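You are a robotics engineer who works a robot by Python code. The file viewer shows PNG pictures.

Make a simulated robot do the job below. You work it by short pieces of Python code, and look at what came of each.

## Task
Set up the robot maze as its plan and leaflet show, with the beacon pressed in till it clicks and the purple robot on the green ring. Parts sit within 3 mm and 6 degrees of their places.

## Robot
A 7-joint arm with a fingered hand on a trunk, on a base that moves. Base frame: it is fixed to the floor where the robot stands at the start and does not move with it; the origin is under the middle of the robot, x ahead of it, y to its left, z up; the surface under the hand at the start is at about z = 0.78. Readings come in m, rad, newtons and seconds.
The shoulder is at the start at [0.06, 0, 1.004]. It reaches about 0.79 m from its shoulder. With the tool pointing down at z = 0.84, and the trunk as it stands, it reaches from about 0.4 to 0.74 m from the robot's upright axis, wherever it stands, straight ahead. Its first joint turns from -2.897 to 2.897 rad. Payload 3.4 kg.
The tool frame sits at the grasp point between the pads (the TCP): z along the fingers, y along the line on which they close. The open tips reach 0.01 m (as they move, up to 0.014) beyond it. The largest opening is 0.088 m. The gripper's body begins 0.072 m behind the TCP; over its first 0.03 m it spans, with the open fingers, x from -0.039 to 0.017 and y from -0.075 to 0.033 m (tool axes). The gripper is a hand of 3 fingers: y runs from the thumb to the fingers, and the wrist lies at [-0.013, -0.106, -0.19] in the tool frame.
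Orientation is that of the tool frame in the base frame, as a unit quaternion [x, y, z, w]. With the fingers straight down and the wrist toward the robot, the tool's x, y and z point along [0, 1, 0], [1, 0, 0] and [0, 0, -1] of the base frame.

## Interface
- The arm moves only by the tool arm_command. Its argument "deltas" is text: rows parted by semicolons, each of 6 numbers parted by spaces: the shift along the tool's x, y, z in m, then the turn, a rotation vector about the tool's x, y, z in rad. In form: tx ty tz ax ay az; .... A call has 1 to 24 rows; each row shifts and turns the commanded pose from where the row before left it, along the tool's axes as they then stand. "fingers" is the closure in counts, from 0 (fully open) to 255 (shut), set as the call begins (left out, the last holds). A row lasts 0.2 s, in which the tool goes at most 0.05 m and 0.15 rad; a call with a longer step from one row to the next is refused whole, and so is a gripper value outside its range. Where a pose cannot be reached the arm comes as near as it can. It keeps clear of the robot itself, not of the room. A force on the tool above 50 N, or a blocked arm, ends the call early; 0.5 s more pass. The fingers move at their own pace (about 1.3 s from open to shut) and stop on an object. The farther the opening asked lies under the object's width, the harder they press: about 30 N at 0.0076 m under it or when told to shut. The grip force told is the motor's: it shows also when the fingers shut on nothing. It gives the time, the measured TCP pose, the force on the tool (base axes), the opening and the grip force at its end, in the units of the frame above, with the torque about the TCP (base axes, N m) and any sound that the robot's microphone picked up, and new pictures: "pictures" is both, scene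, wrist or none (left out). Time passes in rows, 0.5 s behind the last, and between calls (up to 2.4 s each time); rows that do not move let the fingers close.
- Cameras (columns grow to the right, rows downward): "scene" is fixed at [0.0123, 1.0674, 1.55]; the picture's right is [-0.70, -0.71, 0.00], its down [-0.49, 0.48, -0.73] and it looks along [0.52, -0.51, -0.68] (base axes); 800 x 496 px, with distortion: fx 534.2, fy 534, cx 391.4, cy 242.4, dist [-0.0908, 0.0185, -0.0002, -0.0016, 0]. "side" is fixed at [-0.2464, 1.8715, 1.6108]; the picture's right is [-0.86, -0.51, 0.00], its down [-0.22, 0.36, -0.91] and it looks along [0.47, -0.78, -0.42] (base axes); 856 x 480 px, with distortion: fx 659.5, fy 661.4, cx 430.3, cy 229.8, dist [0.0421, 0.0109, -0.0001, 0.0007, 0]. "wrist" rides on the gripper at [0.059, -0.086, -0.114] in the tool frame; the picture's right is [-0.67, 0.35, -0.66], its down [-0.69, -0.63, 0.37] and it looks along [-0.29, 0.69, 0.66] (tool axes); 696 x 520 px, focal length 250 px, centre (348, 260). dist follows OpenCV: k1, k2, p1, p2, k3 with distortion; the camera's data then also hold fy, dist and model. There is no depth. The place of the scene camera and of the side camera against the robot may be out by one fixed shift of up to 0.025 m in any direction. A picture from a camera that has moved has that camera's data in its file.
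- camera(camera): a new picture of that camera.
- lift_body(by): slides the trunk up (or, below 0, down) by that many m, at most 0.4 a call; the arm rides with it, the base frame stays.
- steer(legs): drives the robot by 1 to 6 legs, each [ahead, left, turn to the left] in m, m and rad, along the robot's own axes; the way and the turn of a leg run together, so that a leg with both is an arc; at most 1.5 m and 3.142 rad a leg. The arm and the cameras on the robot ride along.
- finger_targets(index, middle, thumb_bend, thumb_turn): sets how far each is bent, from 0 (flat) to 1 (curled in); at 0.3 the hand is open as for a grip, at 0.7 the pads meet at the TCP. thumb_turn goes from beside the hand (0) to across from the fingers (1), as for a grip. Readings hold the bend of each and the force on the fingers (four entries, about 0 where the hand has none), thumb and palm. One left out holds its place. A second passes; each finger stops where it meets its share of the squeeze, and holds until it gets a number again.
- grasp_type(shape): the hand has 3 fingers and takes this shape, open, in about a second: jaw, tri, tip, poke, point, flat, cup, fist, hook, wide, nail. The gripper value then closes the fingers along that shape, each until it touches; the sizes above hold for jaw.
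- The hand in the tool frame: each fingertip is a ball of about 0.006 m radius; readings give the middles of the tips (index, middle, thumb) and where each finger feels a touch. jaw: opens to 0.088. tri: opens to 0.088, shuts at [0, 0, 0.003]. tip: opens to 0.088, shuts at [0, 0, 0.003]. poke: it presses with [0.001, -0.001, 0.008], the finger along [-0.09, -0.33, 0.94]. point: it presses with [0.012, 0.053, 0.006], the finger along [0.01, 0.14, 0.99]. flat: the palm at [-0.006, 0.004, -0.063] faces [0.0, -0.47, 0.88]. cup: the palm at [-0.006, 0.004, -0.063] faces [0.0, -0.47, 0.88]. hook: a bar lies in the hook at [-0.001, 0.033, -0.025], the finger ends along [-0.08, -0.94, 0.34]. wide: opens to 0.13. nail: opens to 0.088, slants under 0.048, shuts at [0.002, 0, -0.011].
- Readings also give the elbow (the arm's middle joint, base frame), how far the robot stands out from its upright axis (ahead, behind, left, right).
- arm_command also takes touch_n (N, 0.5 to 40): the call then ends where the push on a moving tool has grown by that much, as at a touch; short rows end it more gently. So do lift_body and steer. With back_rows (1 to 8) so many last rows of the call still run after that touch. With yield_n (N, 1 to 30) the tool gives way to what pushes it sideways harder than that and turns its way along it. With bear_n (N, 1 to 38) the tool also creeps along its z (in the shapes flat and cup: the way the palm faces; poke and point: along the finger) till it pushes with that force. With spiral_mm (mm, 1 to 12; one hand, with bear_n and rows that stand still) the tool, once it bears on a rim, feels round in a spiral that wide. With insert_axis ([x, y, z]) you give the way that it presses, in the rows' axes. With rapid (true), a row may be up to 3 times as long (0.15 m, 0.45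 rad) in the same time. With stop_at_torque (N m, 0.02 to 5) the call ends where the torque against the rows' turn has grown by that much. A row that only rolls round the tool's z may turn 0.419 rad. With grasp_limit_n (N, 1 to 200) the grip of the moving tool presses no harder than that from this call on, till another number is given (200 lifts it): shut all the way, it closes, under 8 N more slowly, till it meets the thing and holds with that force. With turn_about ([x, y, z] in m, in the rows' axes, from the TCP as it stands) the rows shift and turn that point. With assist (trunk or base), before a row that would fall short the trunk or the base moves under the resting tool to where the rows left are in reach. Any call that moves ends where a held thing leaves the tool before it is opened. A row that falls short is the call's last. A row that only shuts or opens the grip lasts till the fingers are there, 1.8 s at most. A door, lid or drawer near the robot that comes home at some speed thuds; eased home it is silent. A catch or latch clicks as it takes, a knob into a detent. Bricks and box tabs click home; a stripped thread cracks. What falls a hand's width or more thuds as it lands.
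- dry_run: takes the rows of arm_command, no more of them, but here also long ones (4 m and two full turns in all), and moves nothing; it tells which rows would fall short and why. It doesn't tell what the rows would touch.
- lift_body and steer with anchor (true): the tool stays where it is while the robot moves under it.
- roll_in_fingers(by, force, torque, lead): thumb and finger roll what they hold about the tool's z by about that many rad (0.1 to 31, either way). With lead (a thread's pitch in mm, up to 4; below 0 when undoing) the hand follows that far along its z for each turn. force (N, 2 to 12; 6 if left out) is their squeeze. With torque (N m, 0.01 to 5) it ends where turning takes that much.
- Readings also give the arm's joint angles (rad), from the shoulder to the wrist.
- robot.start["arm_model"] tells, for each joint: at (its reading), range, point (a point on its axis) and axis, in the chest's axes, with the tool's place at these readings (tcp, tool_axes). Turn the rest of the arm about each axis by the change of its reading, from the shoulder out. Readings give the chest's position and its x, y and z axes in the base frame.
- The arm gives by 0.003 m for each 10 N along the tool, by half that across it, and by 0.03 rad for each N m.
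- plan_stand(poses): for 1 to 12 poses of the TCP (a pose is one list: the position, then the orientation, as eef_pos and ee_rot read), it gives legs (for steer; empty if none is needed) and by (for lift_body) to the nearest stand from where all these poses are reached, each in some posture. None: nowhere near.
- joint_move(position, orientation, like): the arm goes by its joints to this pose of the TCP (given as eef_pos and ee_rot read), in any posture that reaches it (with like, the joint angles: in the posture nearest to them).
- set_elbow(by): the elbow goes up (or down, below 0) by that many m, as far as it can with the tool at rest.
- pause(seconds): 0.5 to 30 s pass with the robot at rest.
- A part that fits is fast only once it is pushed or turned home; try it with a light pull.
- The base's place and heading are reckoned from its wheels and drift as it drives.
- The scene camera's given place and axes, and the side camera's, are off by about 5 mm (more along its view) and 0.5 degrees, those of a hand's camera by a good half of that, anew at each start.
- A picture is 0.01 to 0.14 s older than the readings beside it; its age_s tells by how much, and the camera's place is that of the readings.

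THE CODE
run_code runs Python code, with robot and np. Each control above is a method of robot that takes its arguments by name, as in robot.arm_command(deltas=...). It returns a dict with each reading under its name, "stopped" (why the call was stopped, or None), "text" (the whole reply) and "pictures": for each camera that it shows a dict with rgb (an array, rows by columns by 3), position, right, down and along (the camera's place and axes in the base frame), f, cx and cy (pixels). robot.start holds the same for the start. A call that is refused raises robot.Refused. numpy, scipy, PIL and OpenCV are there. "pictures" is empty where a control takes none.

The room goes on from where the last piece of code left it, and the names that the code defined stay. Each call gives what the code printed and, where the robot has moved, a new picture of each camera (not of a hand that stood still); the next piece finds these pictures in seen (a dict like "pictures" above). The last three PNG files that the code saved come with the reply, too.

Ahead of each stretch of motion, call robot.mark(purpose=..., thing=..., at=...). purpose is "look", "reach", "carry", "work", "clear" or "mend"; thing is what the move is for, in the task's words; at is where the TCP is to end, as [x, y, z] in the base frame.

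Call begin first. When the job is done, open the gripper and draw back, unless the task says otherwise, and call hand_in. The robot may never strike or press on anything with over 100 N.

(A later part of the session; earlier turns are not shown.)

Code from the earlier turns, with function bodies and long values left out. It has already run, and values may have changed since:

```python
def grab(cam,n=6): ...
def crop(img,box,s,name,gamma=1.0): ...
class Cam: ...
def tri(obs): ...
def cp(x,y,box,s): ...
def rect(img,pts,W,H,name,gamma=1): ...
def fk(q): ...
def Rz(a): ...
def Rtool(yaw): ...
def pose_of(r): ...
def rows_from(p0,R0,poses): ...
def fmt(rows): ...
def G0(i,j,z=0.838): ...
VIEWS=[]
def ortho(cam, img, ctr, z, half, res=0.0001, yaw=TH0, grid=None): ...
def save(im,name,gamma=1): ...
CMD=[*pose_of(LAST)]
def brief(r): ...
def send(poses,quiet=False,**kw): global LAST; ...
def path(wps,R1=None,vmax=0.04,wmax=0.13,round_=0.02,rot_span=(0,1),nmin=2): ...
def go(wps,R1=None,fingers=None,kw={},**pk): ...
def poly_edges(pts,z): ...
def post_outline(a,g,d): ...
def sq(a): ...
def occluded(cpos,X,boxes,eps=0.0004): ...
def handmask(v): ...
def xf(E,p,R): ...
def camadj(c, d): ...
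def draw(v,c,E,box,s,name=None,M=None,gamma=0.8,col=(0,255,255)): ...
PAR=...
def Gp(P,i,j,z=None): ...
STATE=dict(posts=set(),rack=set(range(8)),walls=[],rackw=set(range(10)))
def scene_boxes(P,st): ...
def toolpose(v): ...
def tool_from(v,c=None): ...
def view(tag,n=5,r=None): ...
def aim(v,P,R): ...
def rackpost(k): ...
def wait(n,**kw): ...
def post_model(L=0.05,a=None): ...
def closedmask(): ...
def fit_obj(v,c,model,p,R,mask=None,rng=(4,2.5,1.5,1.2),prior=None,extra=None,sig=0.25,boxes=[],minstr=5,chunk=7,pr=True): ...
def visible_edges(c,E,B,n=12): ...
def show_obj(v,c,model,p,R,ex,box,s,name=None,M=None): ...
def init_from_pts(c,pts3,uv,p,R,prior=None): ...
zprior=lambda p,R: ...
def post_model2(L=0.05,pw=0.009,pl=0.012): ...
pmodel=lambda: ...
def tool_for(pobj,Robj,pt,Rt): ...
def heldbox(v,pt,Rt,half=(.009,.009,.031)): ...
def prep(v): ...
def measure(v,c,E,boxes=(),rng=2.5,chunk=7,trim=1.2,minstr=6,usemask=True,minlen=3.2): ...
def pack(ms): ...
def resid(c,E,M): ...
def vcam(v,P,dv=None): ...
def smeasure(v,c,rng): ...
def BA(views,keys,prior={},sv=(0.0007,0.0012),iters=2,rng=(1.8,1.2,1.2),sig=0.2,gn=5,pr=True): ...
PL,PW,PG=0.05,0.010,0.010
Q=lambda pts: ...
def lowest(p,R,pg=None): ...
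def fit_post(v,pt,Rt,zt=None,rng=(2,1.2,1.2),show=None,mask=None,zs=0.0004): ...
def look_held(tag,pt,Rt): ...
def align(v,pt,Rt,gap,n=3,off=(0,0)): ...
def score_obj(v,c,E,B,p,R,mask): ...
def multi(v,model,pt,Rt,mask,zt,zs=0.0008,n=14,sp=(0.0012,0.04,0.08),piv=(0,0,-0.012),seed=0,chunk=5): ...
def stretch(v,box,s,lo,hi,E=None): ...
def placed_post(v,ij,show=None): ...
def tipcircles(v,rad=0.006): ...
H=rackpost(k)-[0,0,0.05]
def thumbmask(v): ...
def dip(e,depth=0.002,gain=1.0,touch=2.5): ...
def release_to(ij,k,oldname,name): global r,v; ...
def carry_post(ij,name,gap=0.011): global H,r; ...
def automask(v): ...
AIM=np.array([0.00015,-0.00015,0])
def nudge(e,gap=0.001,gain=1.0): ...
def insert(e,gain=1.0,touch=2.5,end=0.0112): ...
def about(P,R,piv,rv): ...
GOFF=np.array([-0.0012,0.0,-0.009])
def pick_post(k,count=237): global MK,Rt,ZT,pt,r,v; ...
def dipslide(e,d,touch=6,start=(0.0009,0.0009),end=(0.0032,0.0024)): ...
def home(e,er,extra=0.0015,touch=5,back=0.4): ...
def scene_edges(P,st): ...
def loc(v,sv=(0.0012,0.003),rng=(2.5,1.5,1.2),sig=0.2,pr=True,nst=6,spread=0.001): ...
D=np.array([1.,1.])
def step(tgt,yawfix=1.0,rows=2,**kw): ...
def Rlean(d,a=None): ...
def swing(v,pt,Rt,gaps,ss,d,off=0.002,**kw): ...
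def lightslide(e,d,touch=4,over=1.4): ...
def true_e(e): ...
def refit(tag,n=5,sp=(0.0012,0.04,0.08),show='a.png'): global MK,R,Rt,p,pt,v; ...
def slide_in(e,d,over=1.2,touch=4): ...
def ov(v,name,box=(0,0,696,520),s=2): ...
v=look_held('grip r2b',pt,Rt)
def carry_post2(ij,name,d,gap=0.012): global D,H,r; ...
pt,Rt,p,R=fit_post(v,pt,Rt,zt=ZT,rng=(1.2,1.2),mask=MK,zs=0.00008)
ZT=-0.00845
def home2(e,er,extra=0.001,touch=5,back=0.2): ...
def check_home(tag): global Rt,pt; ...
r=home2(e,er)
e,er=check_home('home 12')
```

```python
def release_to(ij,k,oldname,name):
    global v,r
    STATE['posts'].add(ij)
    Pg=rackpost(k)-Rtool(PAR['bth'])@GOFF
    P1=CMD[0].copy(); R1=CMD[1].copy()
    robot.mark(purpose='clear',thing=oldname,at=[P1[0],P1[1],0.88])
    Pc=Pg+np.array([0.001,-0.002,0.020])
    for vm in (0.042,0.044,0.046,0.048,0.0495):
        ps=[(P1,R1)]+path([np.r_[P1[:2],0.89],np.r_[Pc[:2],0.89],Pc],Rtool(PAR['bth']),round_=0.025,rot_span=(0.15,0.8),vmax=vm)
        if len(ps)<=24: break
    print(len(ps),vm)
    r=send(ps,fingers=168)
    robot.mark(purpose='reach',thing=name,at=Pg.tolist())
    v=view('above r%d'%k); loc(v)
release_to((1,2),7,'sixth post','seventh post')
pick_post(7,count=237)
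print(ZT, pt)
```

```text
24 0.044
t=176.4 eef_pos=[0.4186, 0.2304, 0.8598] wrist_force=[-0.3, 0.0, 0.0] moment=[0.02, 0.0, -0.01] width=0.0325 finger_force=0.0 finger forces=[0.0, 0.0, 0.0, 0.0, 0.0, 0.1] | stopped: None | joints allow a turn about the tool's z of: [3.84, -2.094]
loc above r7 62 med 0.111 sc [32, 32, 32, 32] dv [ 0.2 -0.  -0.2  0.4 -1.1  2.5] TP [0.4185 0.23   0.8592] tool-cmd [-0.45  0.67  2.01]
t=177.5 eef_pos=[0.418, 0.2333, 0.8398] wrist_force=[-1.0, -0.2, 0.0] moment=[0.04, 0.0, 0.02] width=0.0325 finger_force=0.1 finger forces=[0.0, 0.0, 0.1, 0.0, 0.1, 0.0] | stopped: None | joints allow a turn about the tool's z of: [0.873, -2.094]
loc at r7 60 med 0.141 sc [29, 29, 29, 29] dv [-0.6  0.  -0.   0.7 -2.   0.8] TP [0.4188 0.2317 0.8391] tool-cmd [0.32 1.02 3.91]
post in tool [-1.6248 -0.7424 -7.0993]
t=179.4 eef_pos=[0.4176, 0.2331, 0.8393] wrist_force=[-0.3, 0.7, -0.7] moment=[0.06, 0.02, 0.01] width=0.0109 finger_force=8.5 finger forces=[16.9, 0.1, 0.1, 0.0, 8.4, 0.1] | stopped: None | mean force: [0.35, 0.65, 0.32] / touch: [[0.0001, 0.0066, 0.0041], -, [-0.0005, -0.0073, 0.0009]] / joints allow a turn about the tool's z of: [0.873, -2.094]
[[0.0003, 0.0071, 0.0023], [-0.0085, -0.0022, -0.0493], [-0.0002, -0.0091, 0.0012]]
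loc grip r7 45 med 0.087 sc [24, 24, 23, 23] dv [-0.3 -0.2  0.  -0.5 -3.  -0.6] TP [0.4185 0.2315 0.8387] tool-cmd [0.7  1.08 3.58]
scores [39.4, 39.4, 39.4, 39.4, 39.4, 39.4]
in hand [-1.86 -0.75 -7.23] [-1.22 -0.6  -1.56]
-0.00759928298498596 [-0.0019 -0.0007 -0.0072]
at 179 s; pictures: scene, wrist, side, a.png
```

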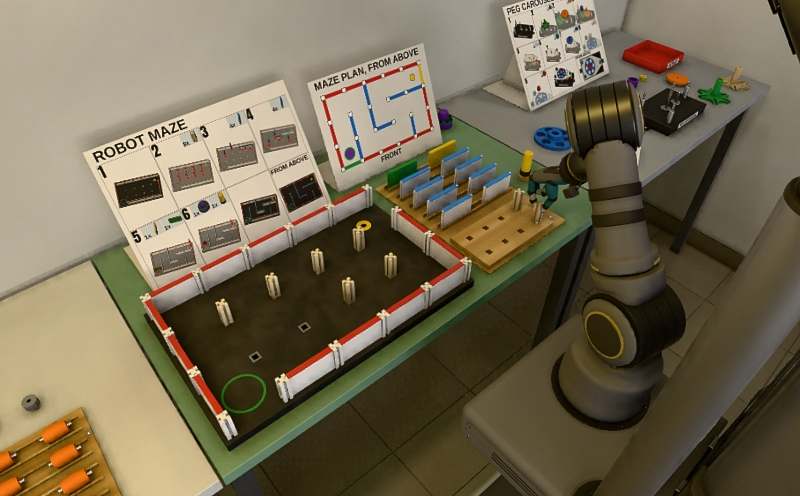

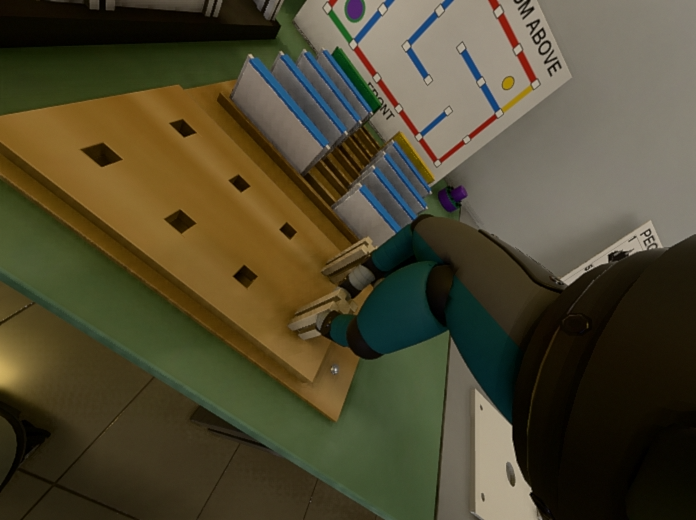

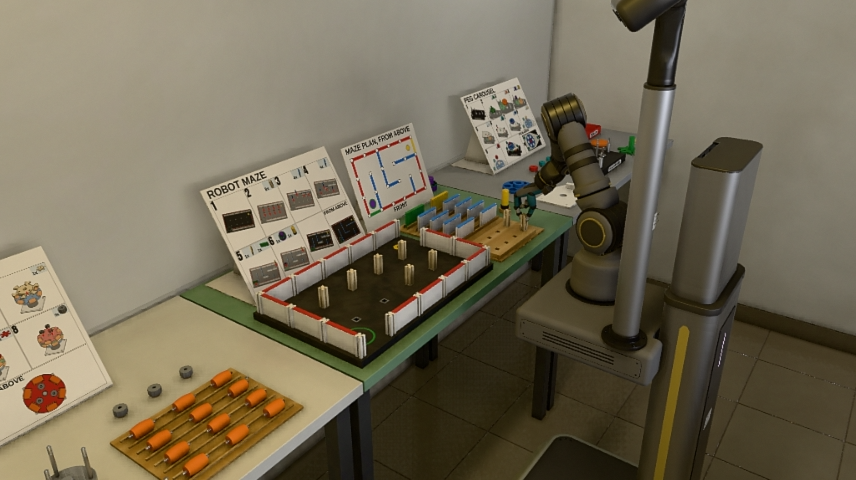

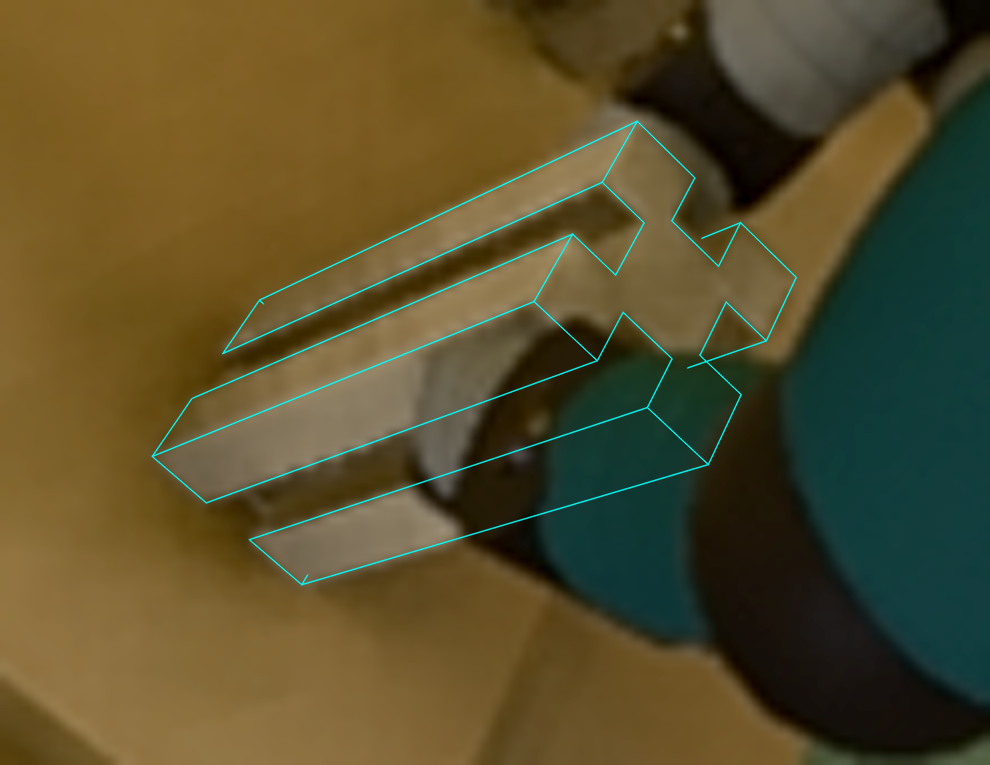

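```python
def carry_post2(ij,name,d,gap=0.011):
    global H,r,D
    H=Gp(PAR,*ij); D=np.array(d,float)
    robot.mark(purpose='carry',thing=name,at=[H[0],H[1],0.837])
    P1=CMD[0].copy(); R1=CMD[1].copy(); ax=(v['TR']@Rt)[:,2]
    Ro=Rlean(D); Rtn=Rtool(0).T   # nominal: post square to the tool
    tip=H-Rz(PAR['bth'])@np.r_[D,0]*0.0018+[0,0,gap]
    Pt,Rw=tool_for(tip+Ro@[0,0,PL+PG],Ro,np.array([-0.0006,0,ZT]),Rtn)
    Pc,Rc=aim(v,Pt,Rw); Pc=Pc+[0.001,-0.001,-0.0015]
    for vm in (0.042,0.044,0.046,0.048,0.0495):
        ps=[(P1,R1)]+[(P1+ax*dz,R1) for dz in (0.004,0.013)]
        CMD[0]=ps[-1][0]
        ps+=path([np.r_[CMD[0][:2],0.922],np.r_[Pc[:2],0.922],Pc],Rc,round_=0.022,rot_span=(0.15,0.8),vmax=vm)[1:]
        CMD[0]=P1
        if len(ps)<=24: break
    print(len(ps))
    r=send(ps)
    print(r['fingertips'],r['joint angles'])
ZT=-0.0074
carry_post2((2,1),'seventh post',(1,1))
e,er=refit('hover 21',n=24,sp=(0.002,0.06,0.14)); print(e*1e3,np.degrees(er))
```

```text
24
t=185.8 eef_pos=[0.5536, 0.775, 0.8558] wrist_force=[-0.1, 0.5, -0.6] moment=[-0.03, -0.01, 0.0] width=0.0038 finger_force=0.8 finger forces=[6.5, 0.0, 0.0, 0.0, 6.6, 0.0] | stopped: None | touch: [[-0.0002, 0.0053, 0.003], -, [0.0005, -0.0082, 0.002]] / joints allow a turn about the tool's z of: [1.047, -1.92]
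[[0.0013, 0.0069, 0.0032], [-0.0071, -0.0026, -0.0436], [0.0007, -0.0095, 0.0024]] [-0.826, 0.658, -0.194, 1.454, -0.405, 0.82, 0.864]
loc hover 21 157 med 0.038 sc [128, 128, 128, 128] dv [0.3 1.  1.  0.8 0.4 0.5] TP [0.5534 0.7743 0.8557] tool-cmd [1.82 1.77 2.84]
scores [40.4, 40.4, 40.4, 40.4, 40.4, 40.4]
fit n 62 med 0.099 sd [0.4  0.5  0.72 3.89 5.83 5.4 ] extra []
in tool mm [-0.67 -0.82 -5.97] rot vs board deg [-14.16  13.    -1.57] tip-hole mm [-2.19 -6.17  8.7 ]
fit n 62 med 0.129 sd [0.11 0.1  0.08 3.13 2.97 5.14] extra []
in tool mm [-0.02 -1.96 -7.39] rot vs board deg [-14.41  12.43  -1.82] tip-hole mm [-2.43 -5.41 10.09]
[-2.4301 -5.4124 10.0931] [-14.4079  12.43    -1.8248]
at 186 s; pictures: scene, wrist, side, a.png
```

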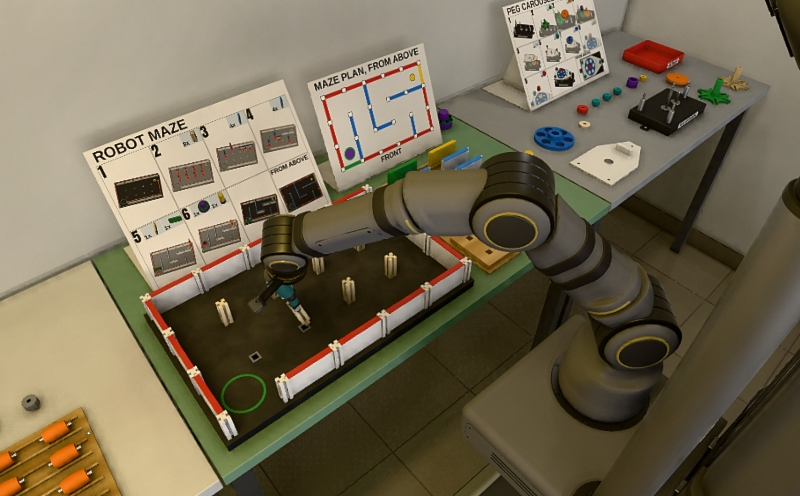

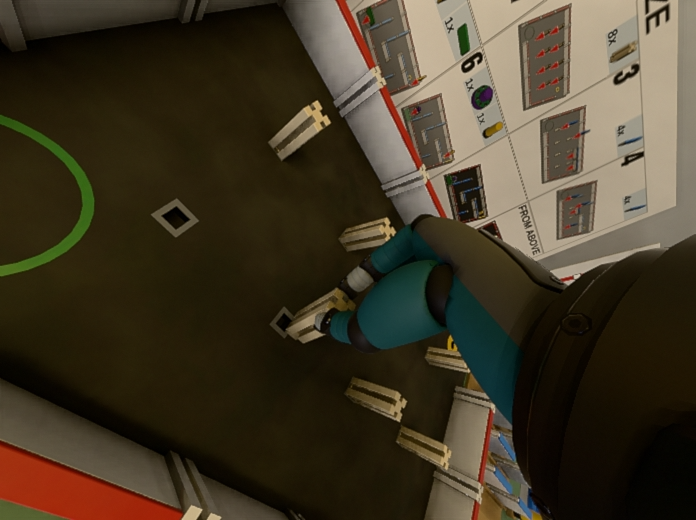

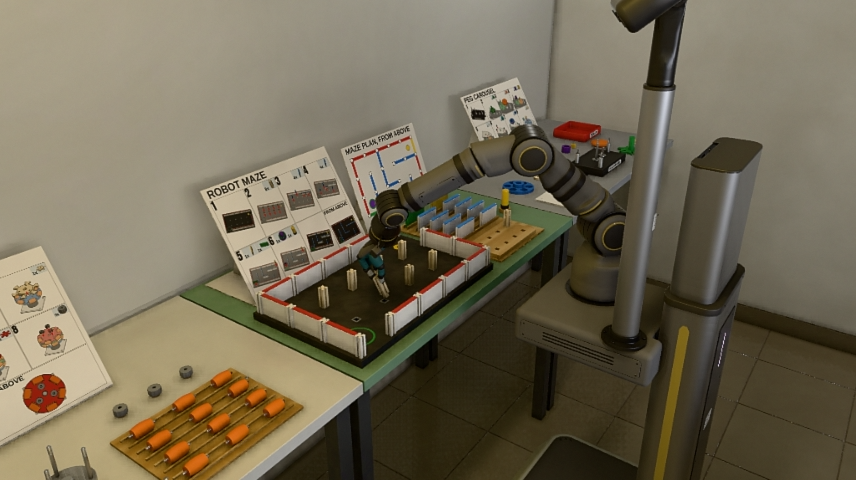

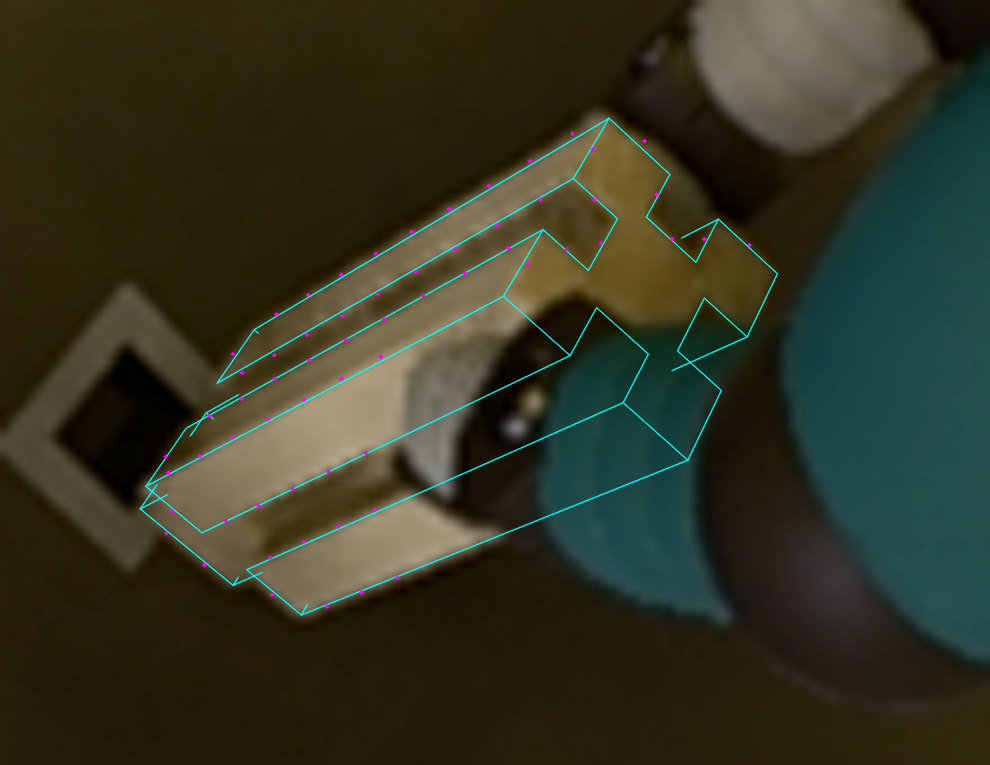

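```python
def step2(tgt,yawfix=1.0,prof=((0.5,0.25),(0.9,0.55),(1,0.85),(1,1),(1,1),(1,1)),**kw):
    P1,R1=CMD[0].copy(),CMD[1].copy(); piv=P1+(p+R@[0,0,-PL-PG]-v['TP']); d=np.array(tgt)*1e-3+AIM-e; ps=[]
    for sl,sz in prof:
        P_,R_=about(P1,R1,piv,[0,0,-er[2]*yawfix*sl]); ps.append((P_+d*[sl,sl,sz],R_))
    return send(ps,**kw)
r=step2([-1.5,-1.5,1.3],yawfix=0.7)
e,er=refit('dip 21'); print(e*1e3,np.degrees(er))
```

```text
t=187.2 eef_pos=[0.5531, 0.7793, 0.849] wrist_force=[-0.1, 0.4, 0.1] moment=[-0.02, 0.02, 0.01] width=0.0014 finger_force=0.6 finger forces=[6.4, 0.0, 0.1, 0.1, 4.0, 0.1] | stopped: None | mean force: [0.36, -0.04, -0.17] / touch: [[0.0005, 0.0058, 0.0026], -, [0.0011, -0.0079, 0.0013]] / joints allow a turn about the tool's z of: [1.047, -1.92]
loc dip 21 143 med 0.034 sc [119, 119, 93, 93] dv [-0.6 -1.7 -1.  -0.8  1.1  0.9] TP [0.5535 0.7787 0.8479] tool-cmd [1.19 2.16 3.88]
scores [34.4, 34.4, 34.0, 26.9, 10.6]
fit n 53 med 0.102 sd [0.48 0.59 0.87 4.24 7.15 5.31] extra []
in tool mm [-0.05 -1.87 -6.16] rot vs board deg [-16.66  11.99  -0.97] tip-hole mm [-1.89 -3.58  1.66]
fit n 54 med 0.131 sd [0.11 0.1  0.08 3.38 3.44 5.11] extra []
in tool mm [ 0.49 -2.84 -7.39] rot vs board deg [-16.81  11.5   -1.14] tip-hole mm [-2.1  -2.9   2.88]
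[-2.096  -2.9007  2.8828] [-16.8094  11.5048  -1.1439]
at 187 s; pictures: scene, wrist, side, a.png
```

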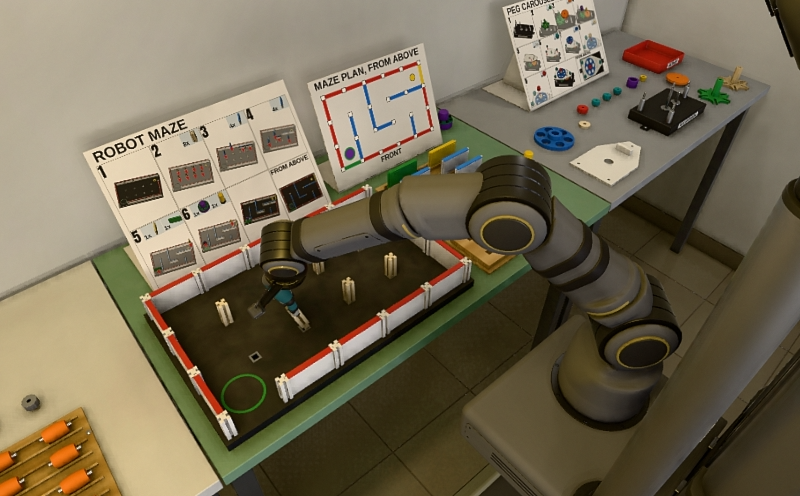

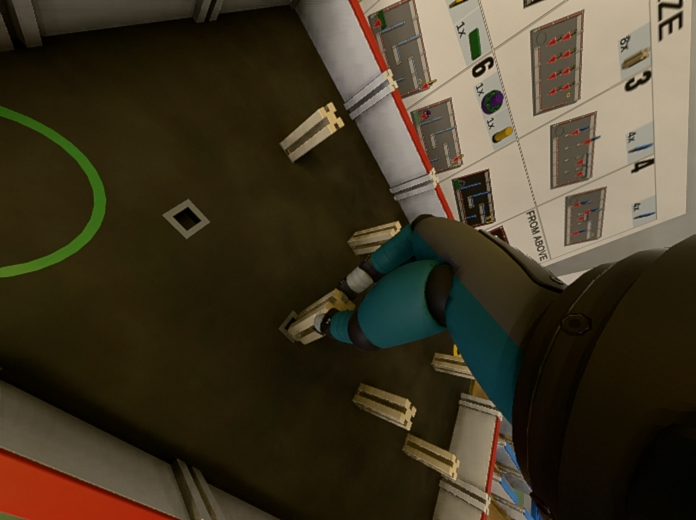

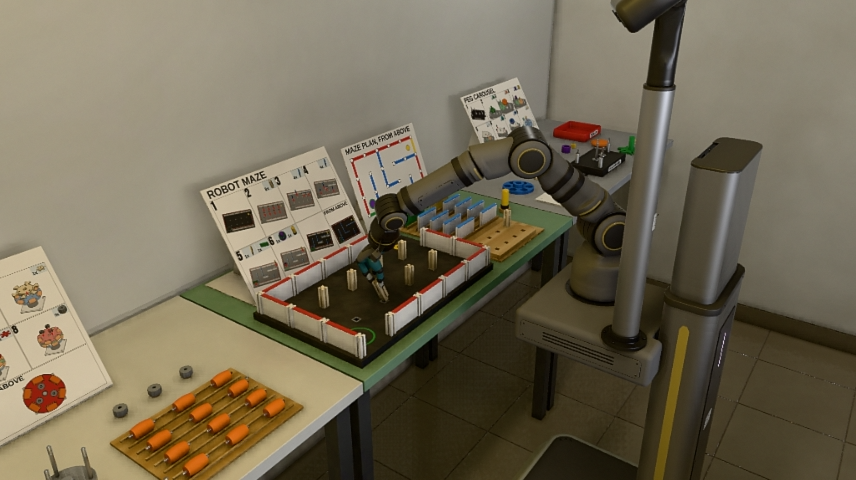

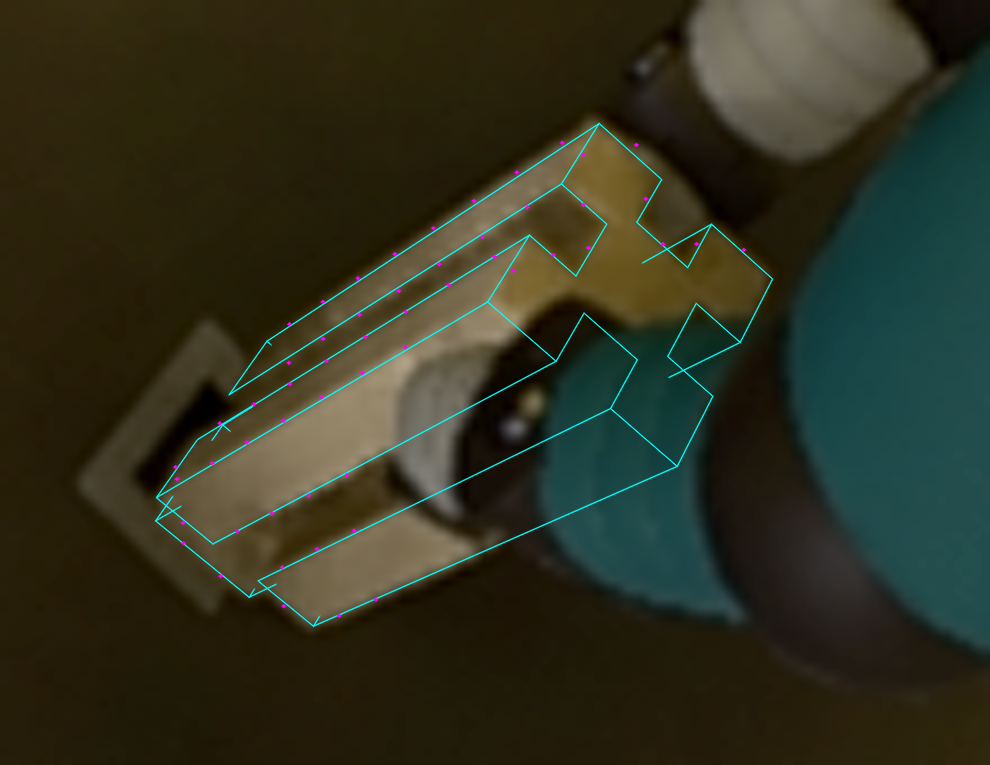

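```python
r=step2([-1.3,-1.1,1.3],yawfix=0,prof=((0.6,0.5),(1,1),(1,1),(1,1)))
e,er=refit('dip 21b'); print(e*1e3,np.degrees(er))
```

```text
t=188.1 eef_pos=[0.5536, 0.7806, 0.8481] wrist_force=[-0.2, -0.4, 0.3] moment=[0.0, -0.03, 0.01] width=0.0014 finger_force=0.8 finger forces=[6.2, 0.0, 0.0, 0.0, 3.7, 0.0] | stopped: None | mean force: [0.01, 0.34, 0.07] / touch: [[-0.0009, 0.0048, 0.0025], -, [0.001, -0.0094, 0.0021]] / joints allow a turn about the tool's z of: [1.047, -1.92]
loc dip 21b 141 med 0.037 sc [116, 116, 116, 102] dv [-0.4 -1.3 -0.5  0.5  1.2 -0.5] TP [0.554  0.7808 0.8468] tool-cmd [0.72 2.55 4.3 ]
scores [35.2, 35.2, 35.2, 27.0, 16.1]
fit n 57 med 0.084 sd [0.43 0.52 0.77 3.76 6.32 4.94] extra []
in tool mm [ 0.41 -1.99 -6.35] rot vs board deg [-18.29  12.37  -1.11] tip-hole mm [-1.84 -2.63  1.22]
fit n 57 med 0.092 sd [0.11 0.1  0.08 3.23 3.28 4.85] extra []
in tool mm [ 0.89 -2.82 -7.39] rot vs board deg [-18.43  11.95  -1.21] tip-hole mm [-2.02 -2.06  2.25]
[-2.0178 -2.0588  2.2516] [-18.434   11.9502  -1.2141]
at 188 s; pictures: scene, wrist, side, a.png
```

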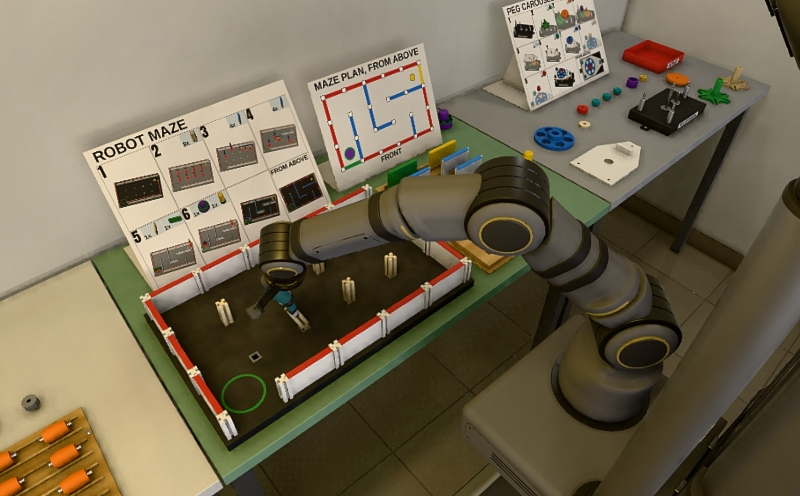

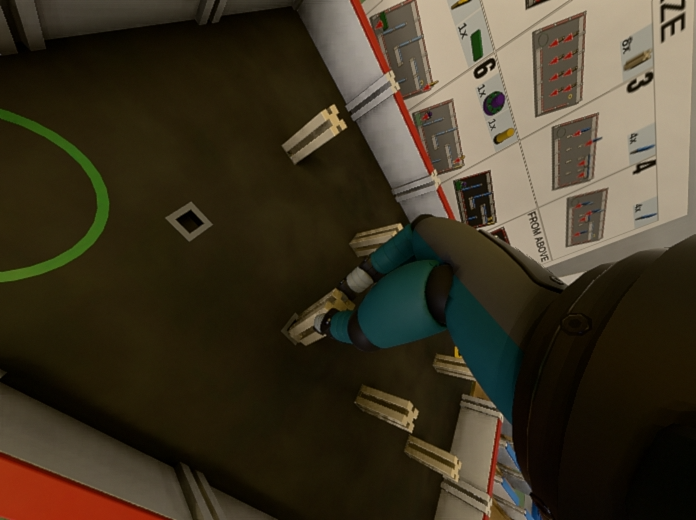

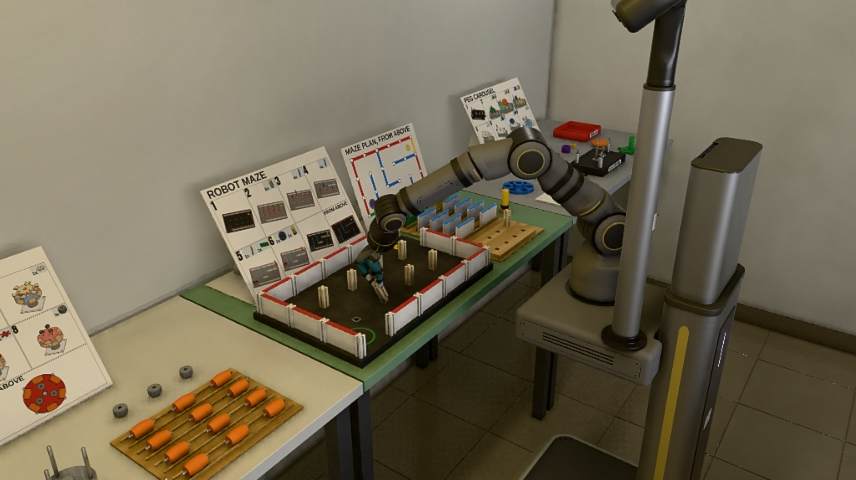

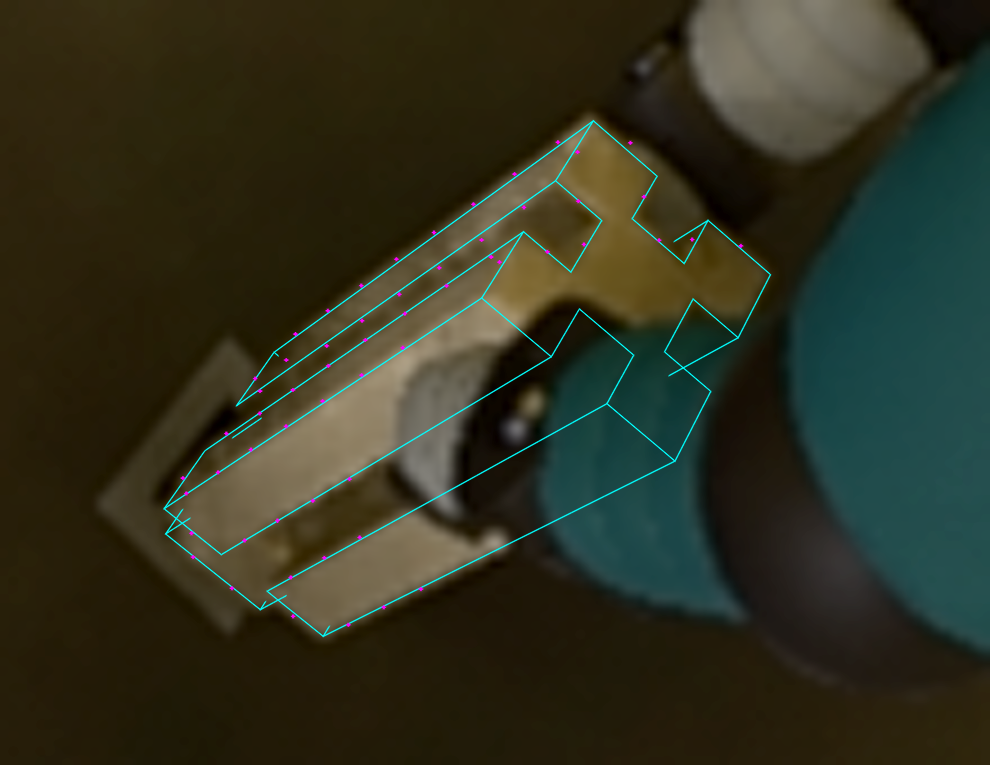

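```python
B=CMD[0]-e; R1=CMD[1].copy()
pts=[(-1.4,-1.0,1.2),(0.0,0.6,1.0),(1.2,1.8,0.8),(1.2,1.8,0.2),(1.0,1.5,-1.0),(0.7,1.0,-2.0),(0.7,1.0,-2.0),(0.7,1.0,-2.0),(0.7,1.0,-2.0)]
r=send([(B+np.array(q)*1e-3,R1) for q in pts],touch_n=4)
e,er=refit('slide 21',n=10); print(e*1e3,np.degrees(er))
```

```text
t=190.1 eef_pos=[0.5563, 0.7847, 0.8432] wrist_force=[-0.1, 0.1, 2.1] moment=[0.02, 0.03, -0.03] width=0.0014 finger_force=0.5 finger forces=[5.8, 0.0, 0.0, 0.0, 4.2, 0.0] | stopped: None | mean force: [0.03, 0.78, 2.01] / touch: [[0.0003, 0.0055, 0.0015], -, [0.0015, -0.0089, 0.0018]] / joints allow a turn about the tool's z of: [1.047, -1.92]
loc slide 21 128 med 0.042 sc [106, 93, 93, 93] dv [ 0.8 -1.   0.  -1.7  1.4 -1. ] TP [0.557  0.7842 0.8429] tool-cmd [0.94 2.9  4.66]
scores [33.3, 33.3, 33.3, 33.3, 33.3, 33.0]
fit n 52 med 0.090 sd [0.49 0.59 0.9  3.42 6.75 4.69] extra []
in tool mm [ 1.13 -2.24 -7.18] rot vs board deg [-20.69  13.57  -1.3 ] tip-hole mm [-0.14 -0.64 -0.86]
fit n 52 med 0.090 sd [0.1  0.09 0.08 3.14 3.33 4.68] extra []
in tool mm [ 1.22 -2.41 -7.4 ] rot vs board deg [-20.71  13.48  -1.32] tip-hole mm [-0.19 -0.51 -0.64]
[-0.1862 -0.5108 -0.6426] [-20.7077  13.4847  -1.323 ]
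at 190 s; pictures: scene, wrist, side, a.png
```

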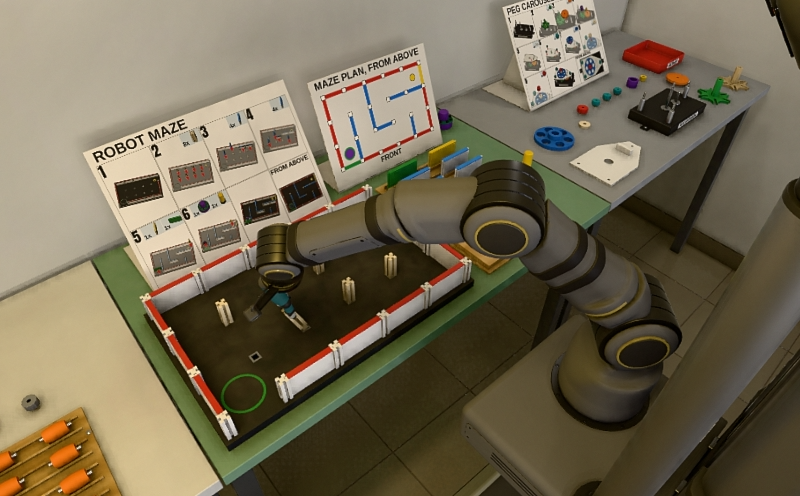

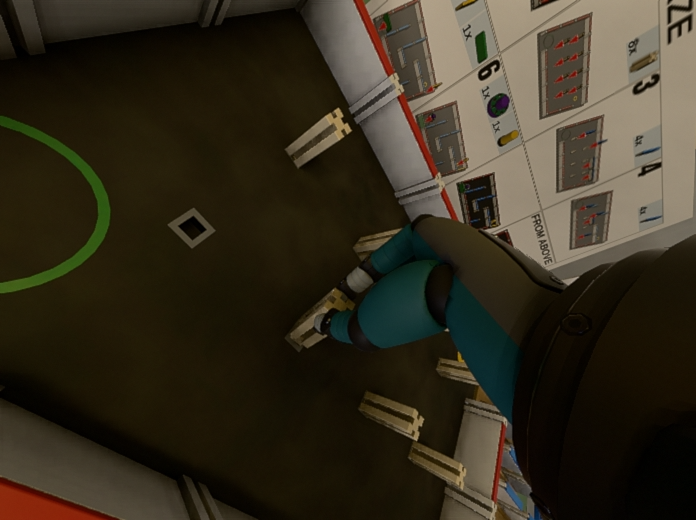

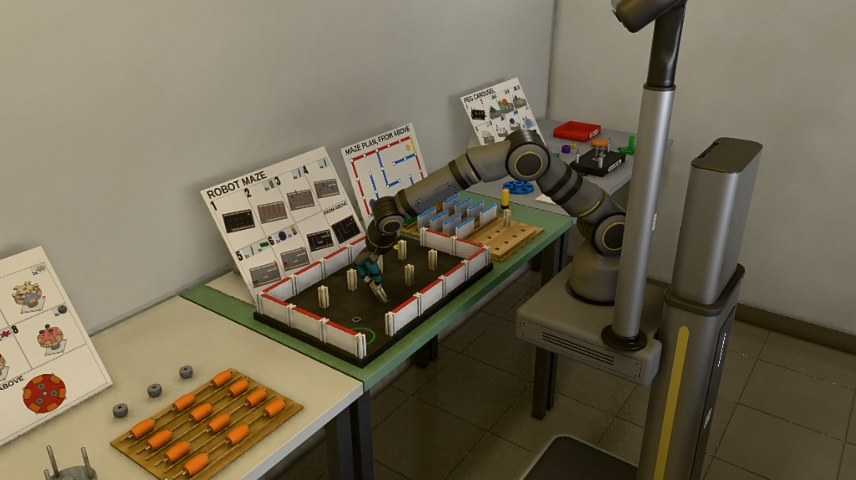

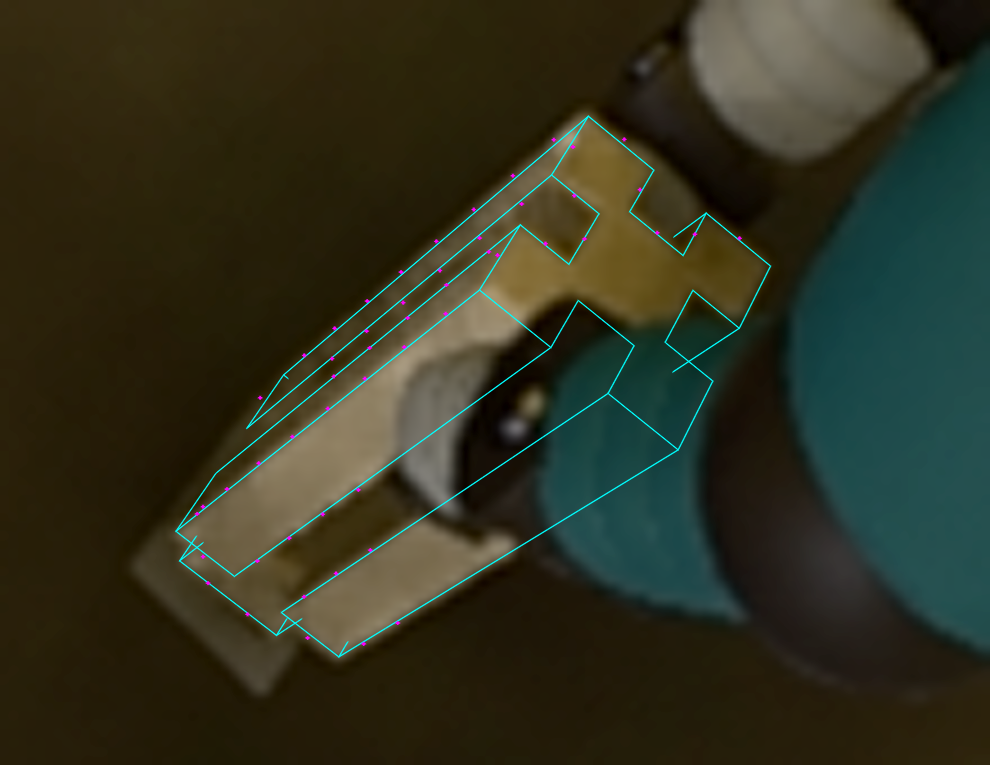

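```python
def corners():
    return np.round(np.array([p+R@[sx*PW/2,sy*PW/2,-PL-PG]-H-AIM for sx,sy in ((1,1),(1,-1),(-1,1),(-1,-1))])@Rz(PAR['bth'])*1e3,2)
print(corners())
P1,R1=CMD[0].copy(),CMD[1].copy()
r=send([(P1+np.array(q)*1e-3,R1) for q in ([0,-0.3,1.6],[0.6,-0.6,2.0],[1.3,-0.6,1.8],[1.3,-0.6,0.6],[1.2,-0.8,-0.8],[1.2,-0.8,-0.8],[1.2,-0.8,-0.8],[1.2,-0.8,-0.8])],touch_n=5)
e,er=refit('slide 21b',n=10); print(e*1e3,np.degrees(er)); print(corners())
```

```text
[[ 4.51  3.95 -3.46]
 [ 4.67 -5.33  0.24]
 [-5.28  4.56 -1.52]
 [-5.12 -4.73  2.18]]
t=191.9 eef_pos=[0.5584, 0.7816, 0.8434] wrist_force=[-0.3, 1.2, 4.9] moment=[0.0, 0.05, -0.01] width=0.0015 finger_force=0.8 finger forces=[6.2, 0.0, 0.0, 0.0, 4.4, 0.0] | stopped: None | mean force: [-0.06, 1.26, 3.75] / touch: [[-0.0001, 0.0048, 0.0013], -, [0.0009, -0.0094, 0.0029]] / joints allow a turn about the tool's z of: [1.047, -1.92]
loc slide 21b 124 med 0.044 sc [99, 99, 99, 89] dv [ 0.2 -1.2 -0.3 -0.5  0.1  1.4] TP [0.5585 0.7817 0.8427] tool-cmd [1.26 1.2  5.23]
scores [34.9, 34.9, 34.8, 34.8, 34.8, 34.8]
fit n 56 med 0.068 sd [0.44 0.52 0.78 4.24 7.03 4.92] extra []
in tool mm [ 0.48 -1.7  -7.32] rot vs board deg [-17.63  15.61  -1.39] tip-hole mm [-0.21 -0.7  -1.44]
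fit n 56 med 0.070 sd [0.1  0.1  0.08 3.8  3.65 4.91] extra []
in tool mm [ 0.52 -1.76 -7.4 ] rot vs board deg [-17.64  15.58  -1.4 ] tip-hole mm [-0.22 -0.66 -1.37]
[-0.2171 -0.6594 -1.3658] [-17.6403  15.5778  -1.4024]
[[ 4.45  3.88 -4.15]
 [ 4.61 -5.59 -0.93]
 [-5.25  4.51 -1.81]
 [-5.09 -4.95  1.42]]
at 192 s; pictures: scene, wrist, side, a.png
```

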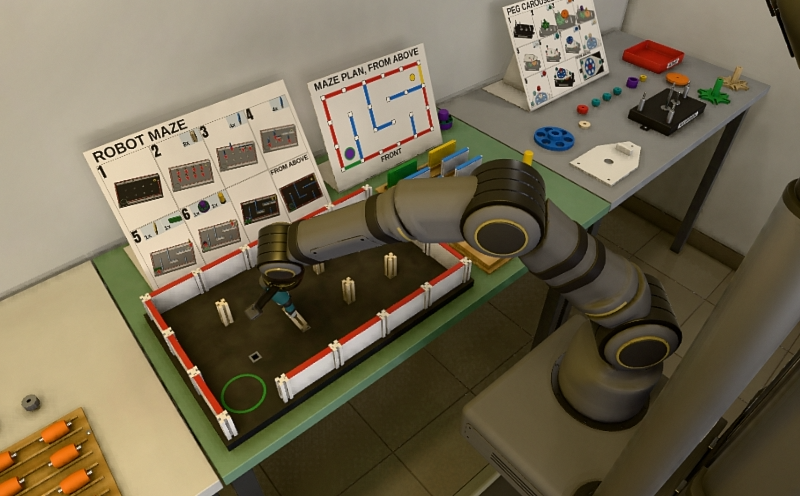

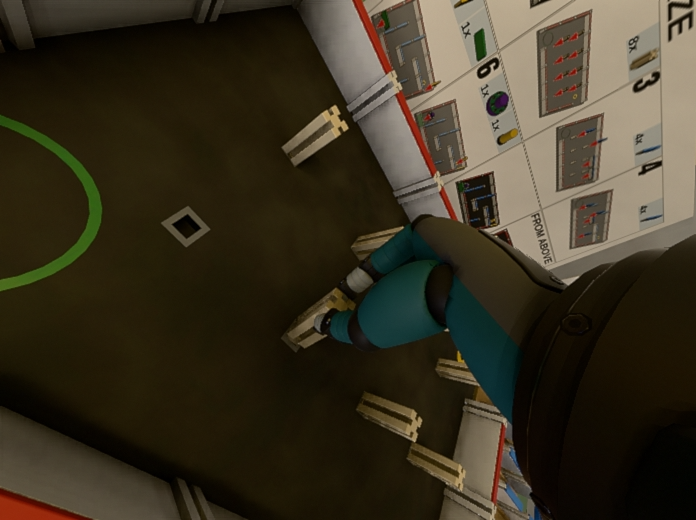

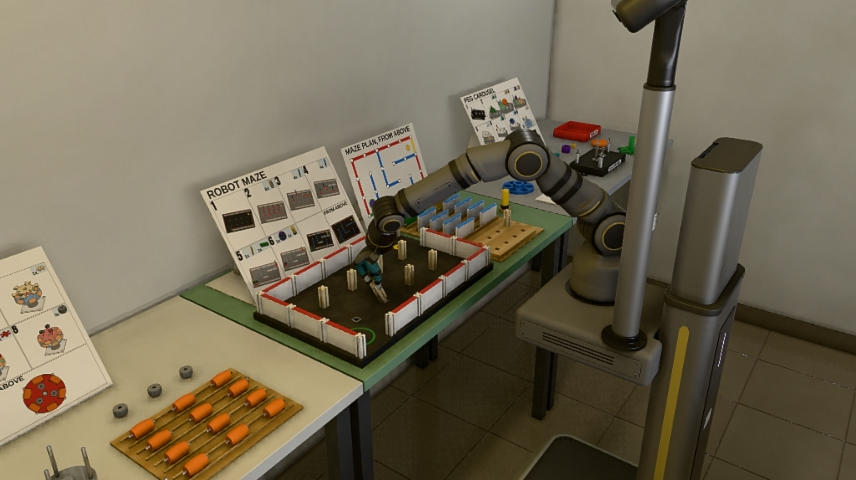

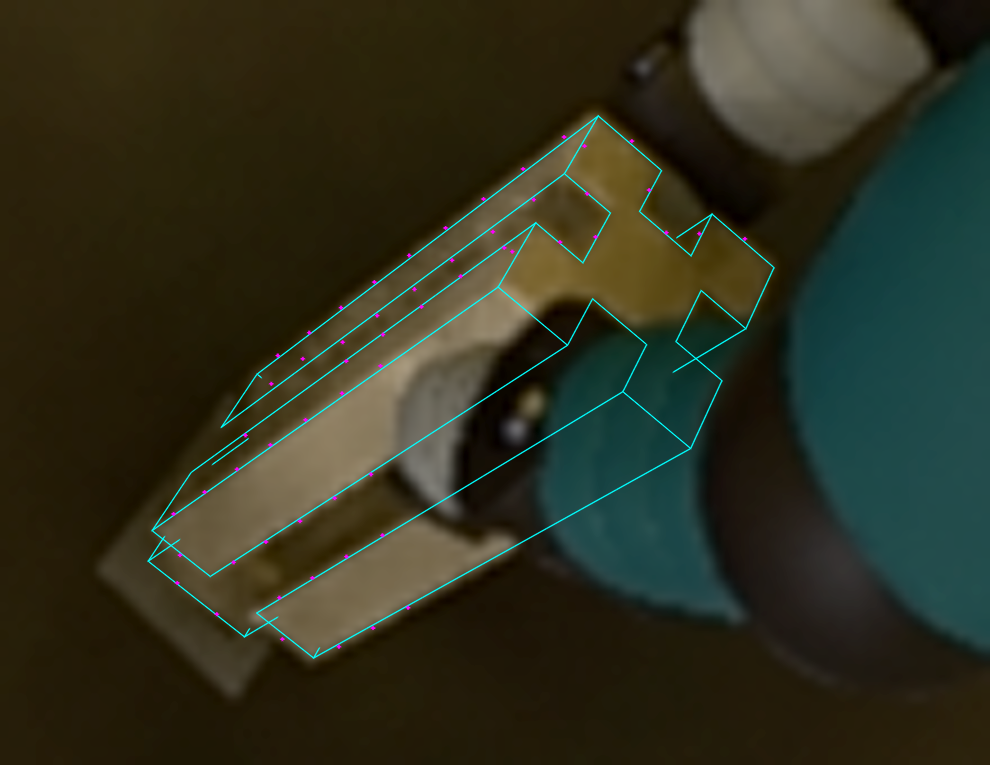

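```python
P1,R1=CMD[0].copy(),CMD[1].copy(); Dz=PG+e[2]
piv=P1+(p+R@[0,0,-PL-PG]-v['TP']); ps=[]
for s,w in ((-0.04,.15),(0.05,.42),(0.25,.72),(0.5,.95),(0.8,1),(0.95,1),(1,1),(1,1),(1,1)):
    P_,_=about(P1,R1,piv,-er*w); _,R_=about(P1,R1,piv,-er*w*np.array([.7,.75,1])); ps.append((P_-[0,0,Dz*s],R_))
r=send(ps,touch_n=4)
e,er=check_home('home 21')
```

```text
t=193.9 eef_pos=[0.544, 0.7667, 0.8399] wrist_force=[-0.6, -0.5, 2.0] moment=[0.02, -0.03, 0.01] width=0.0014 finger_force=0.2 finger forces=[7.8, 0.1, 0.1, 0.0, 4.2, 0.0] | stopped: None | mean force: [-0.04, -0.3, 1.32] / touch: [[0.0003, 0.0051, 0.0018], -, [0.0014, -0.0089, 0.0023]] / joints allow a turn about the tool's z of: [1.92, -2.618]
if seated [-0.0001 -0.0015 -0.0091]
loc home 21 165 med 0.054 sc [125, 124, 124, 98] dv [ 1.1 -1.  -0.9  0.2  0.1 -0.8] TP [0.5443 0.767  0.839 ] tool-cmd [1.16 1.92 5.13]
scores [36.5, 36.0, 36.0, 36.0, 36.0, 36.0]
fit n 54 med 0.098 sd [0.56 0.34 0.71 3.87 5.59 6.71] extra []
in tool mm [-0.77 -1.7  -6.48] rot vs board deg [-0.92 -1.36  0.09] tip-hole mm [  1.61  -1.43 -10.9 ]
fit n 54 med 0.103 sd [0.12 0.09 0.08 3.2  3.34 6.43] extra []
in tool mm [-0.35 -2.42 -7.39] rot vs board deg [-1.07 -1.68 -0.1 ] tip-hole mm [ 1.24 -1.16 -9.97]
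[ 1.2439 -1.1632 -9.967 ] [-1.0654 -1.6779 -0.1019]
at 194 s; pictures: scene, wrist, side, a.png
```

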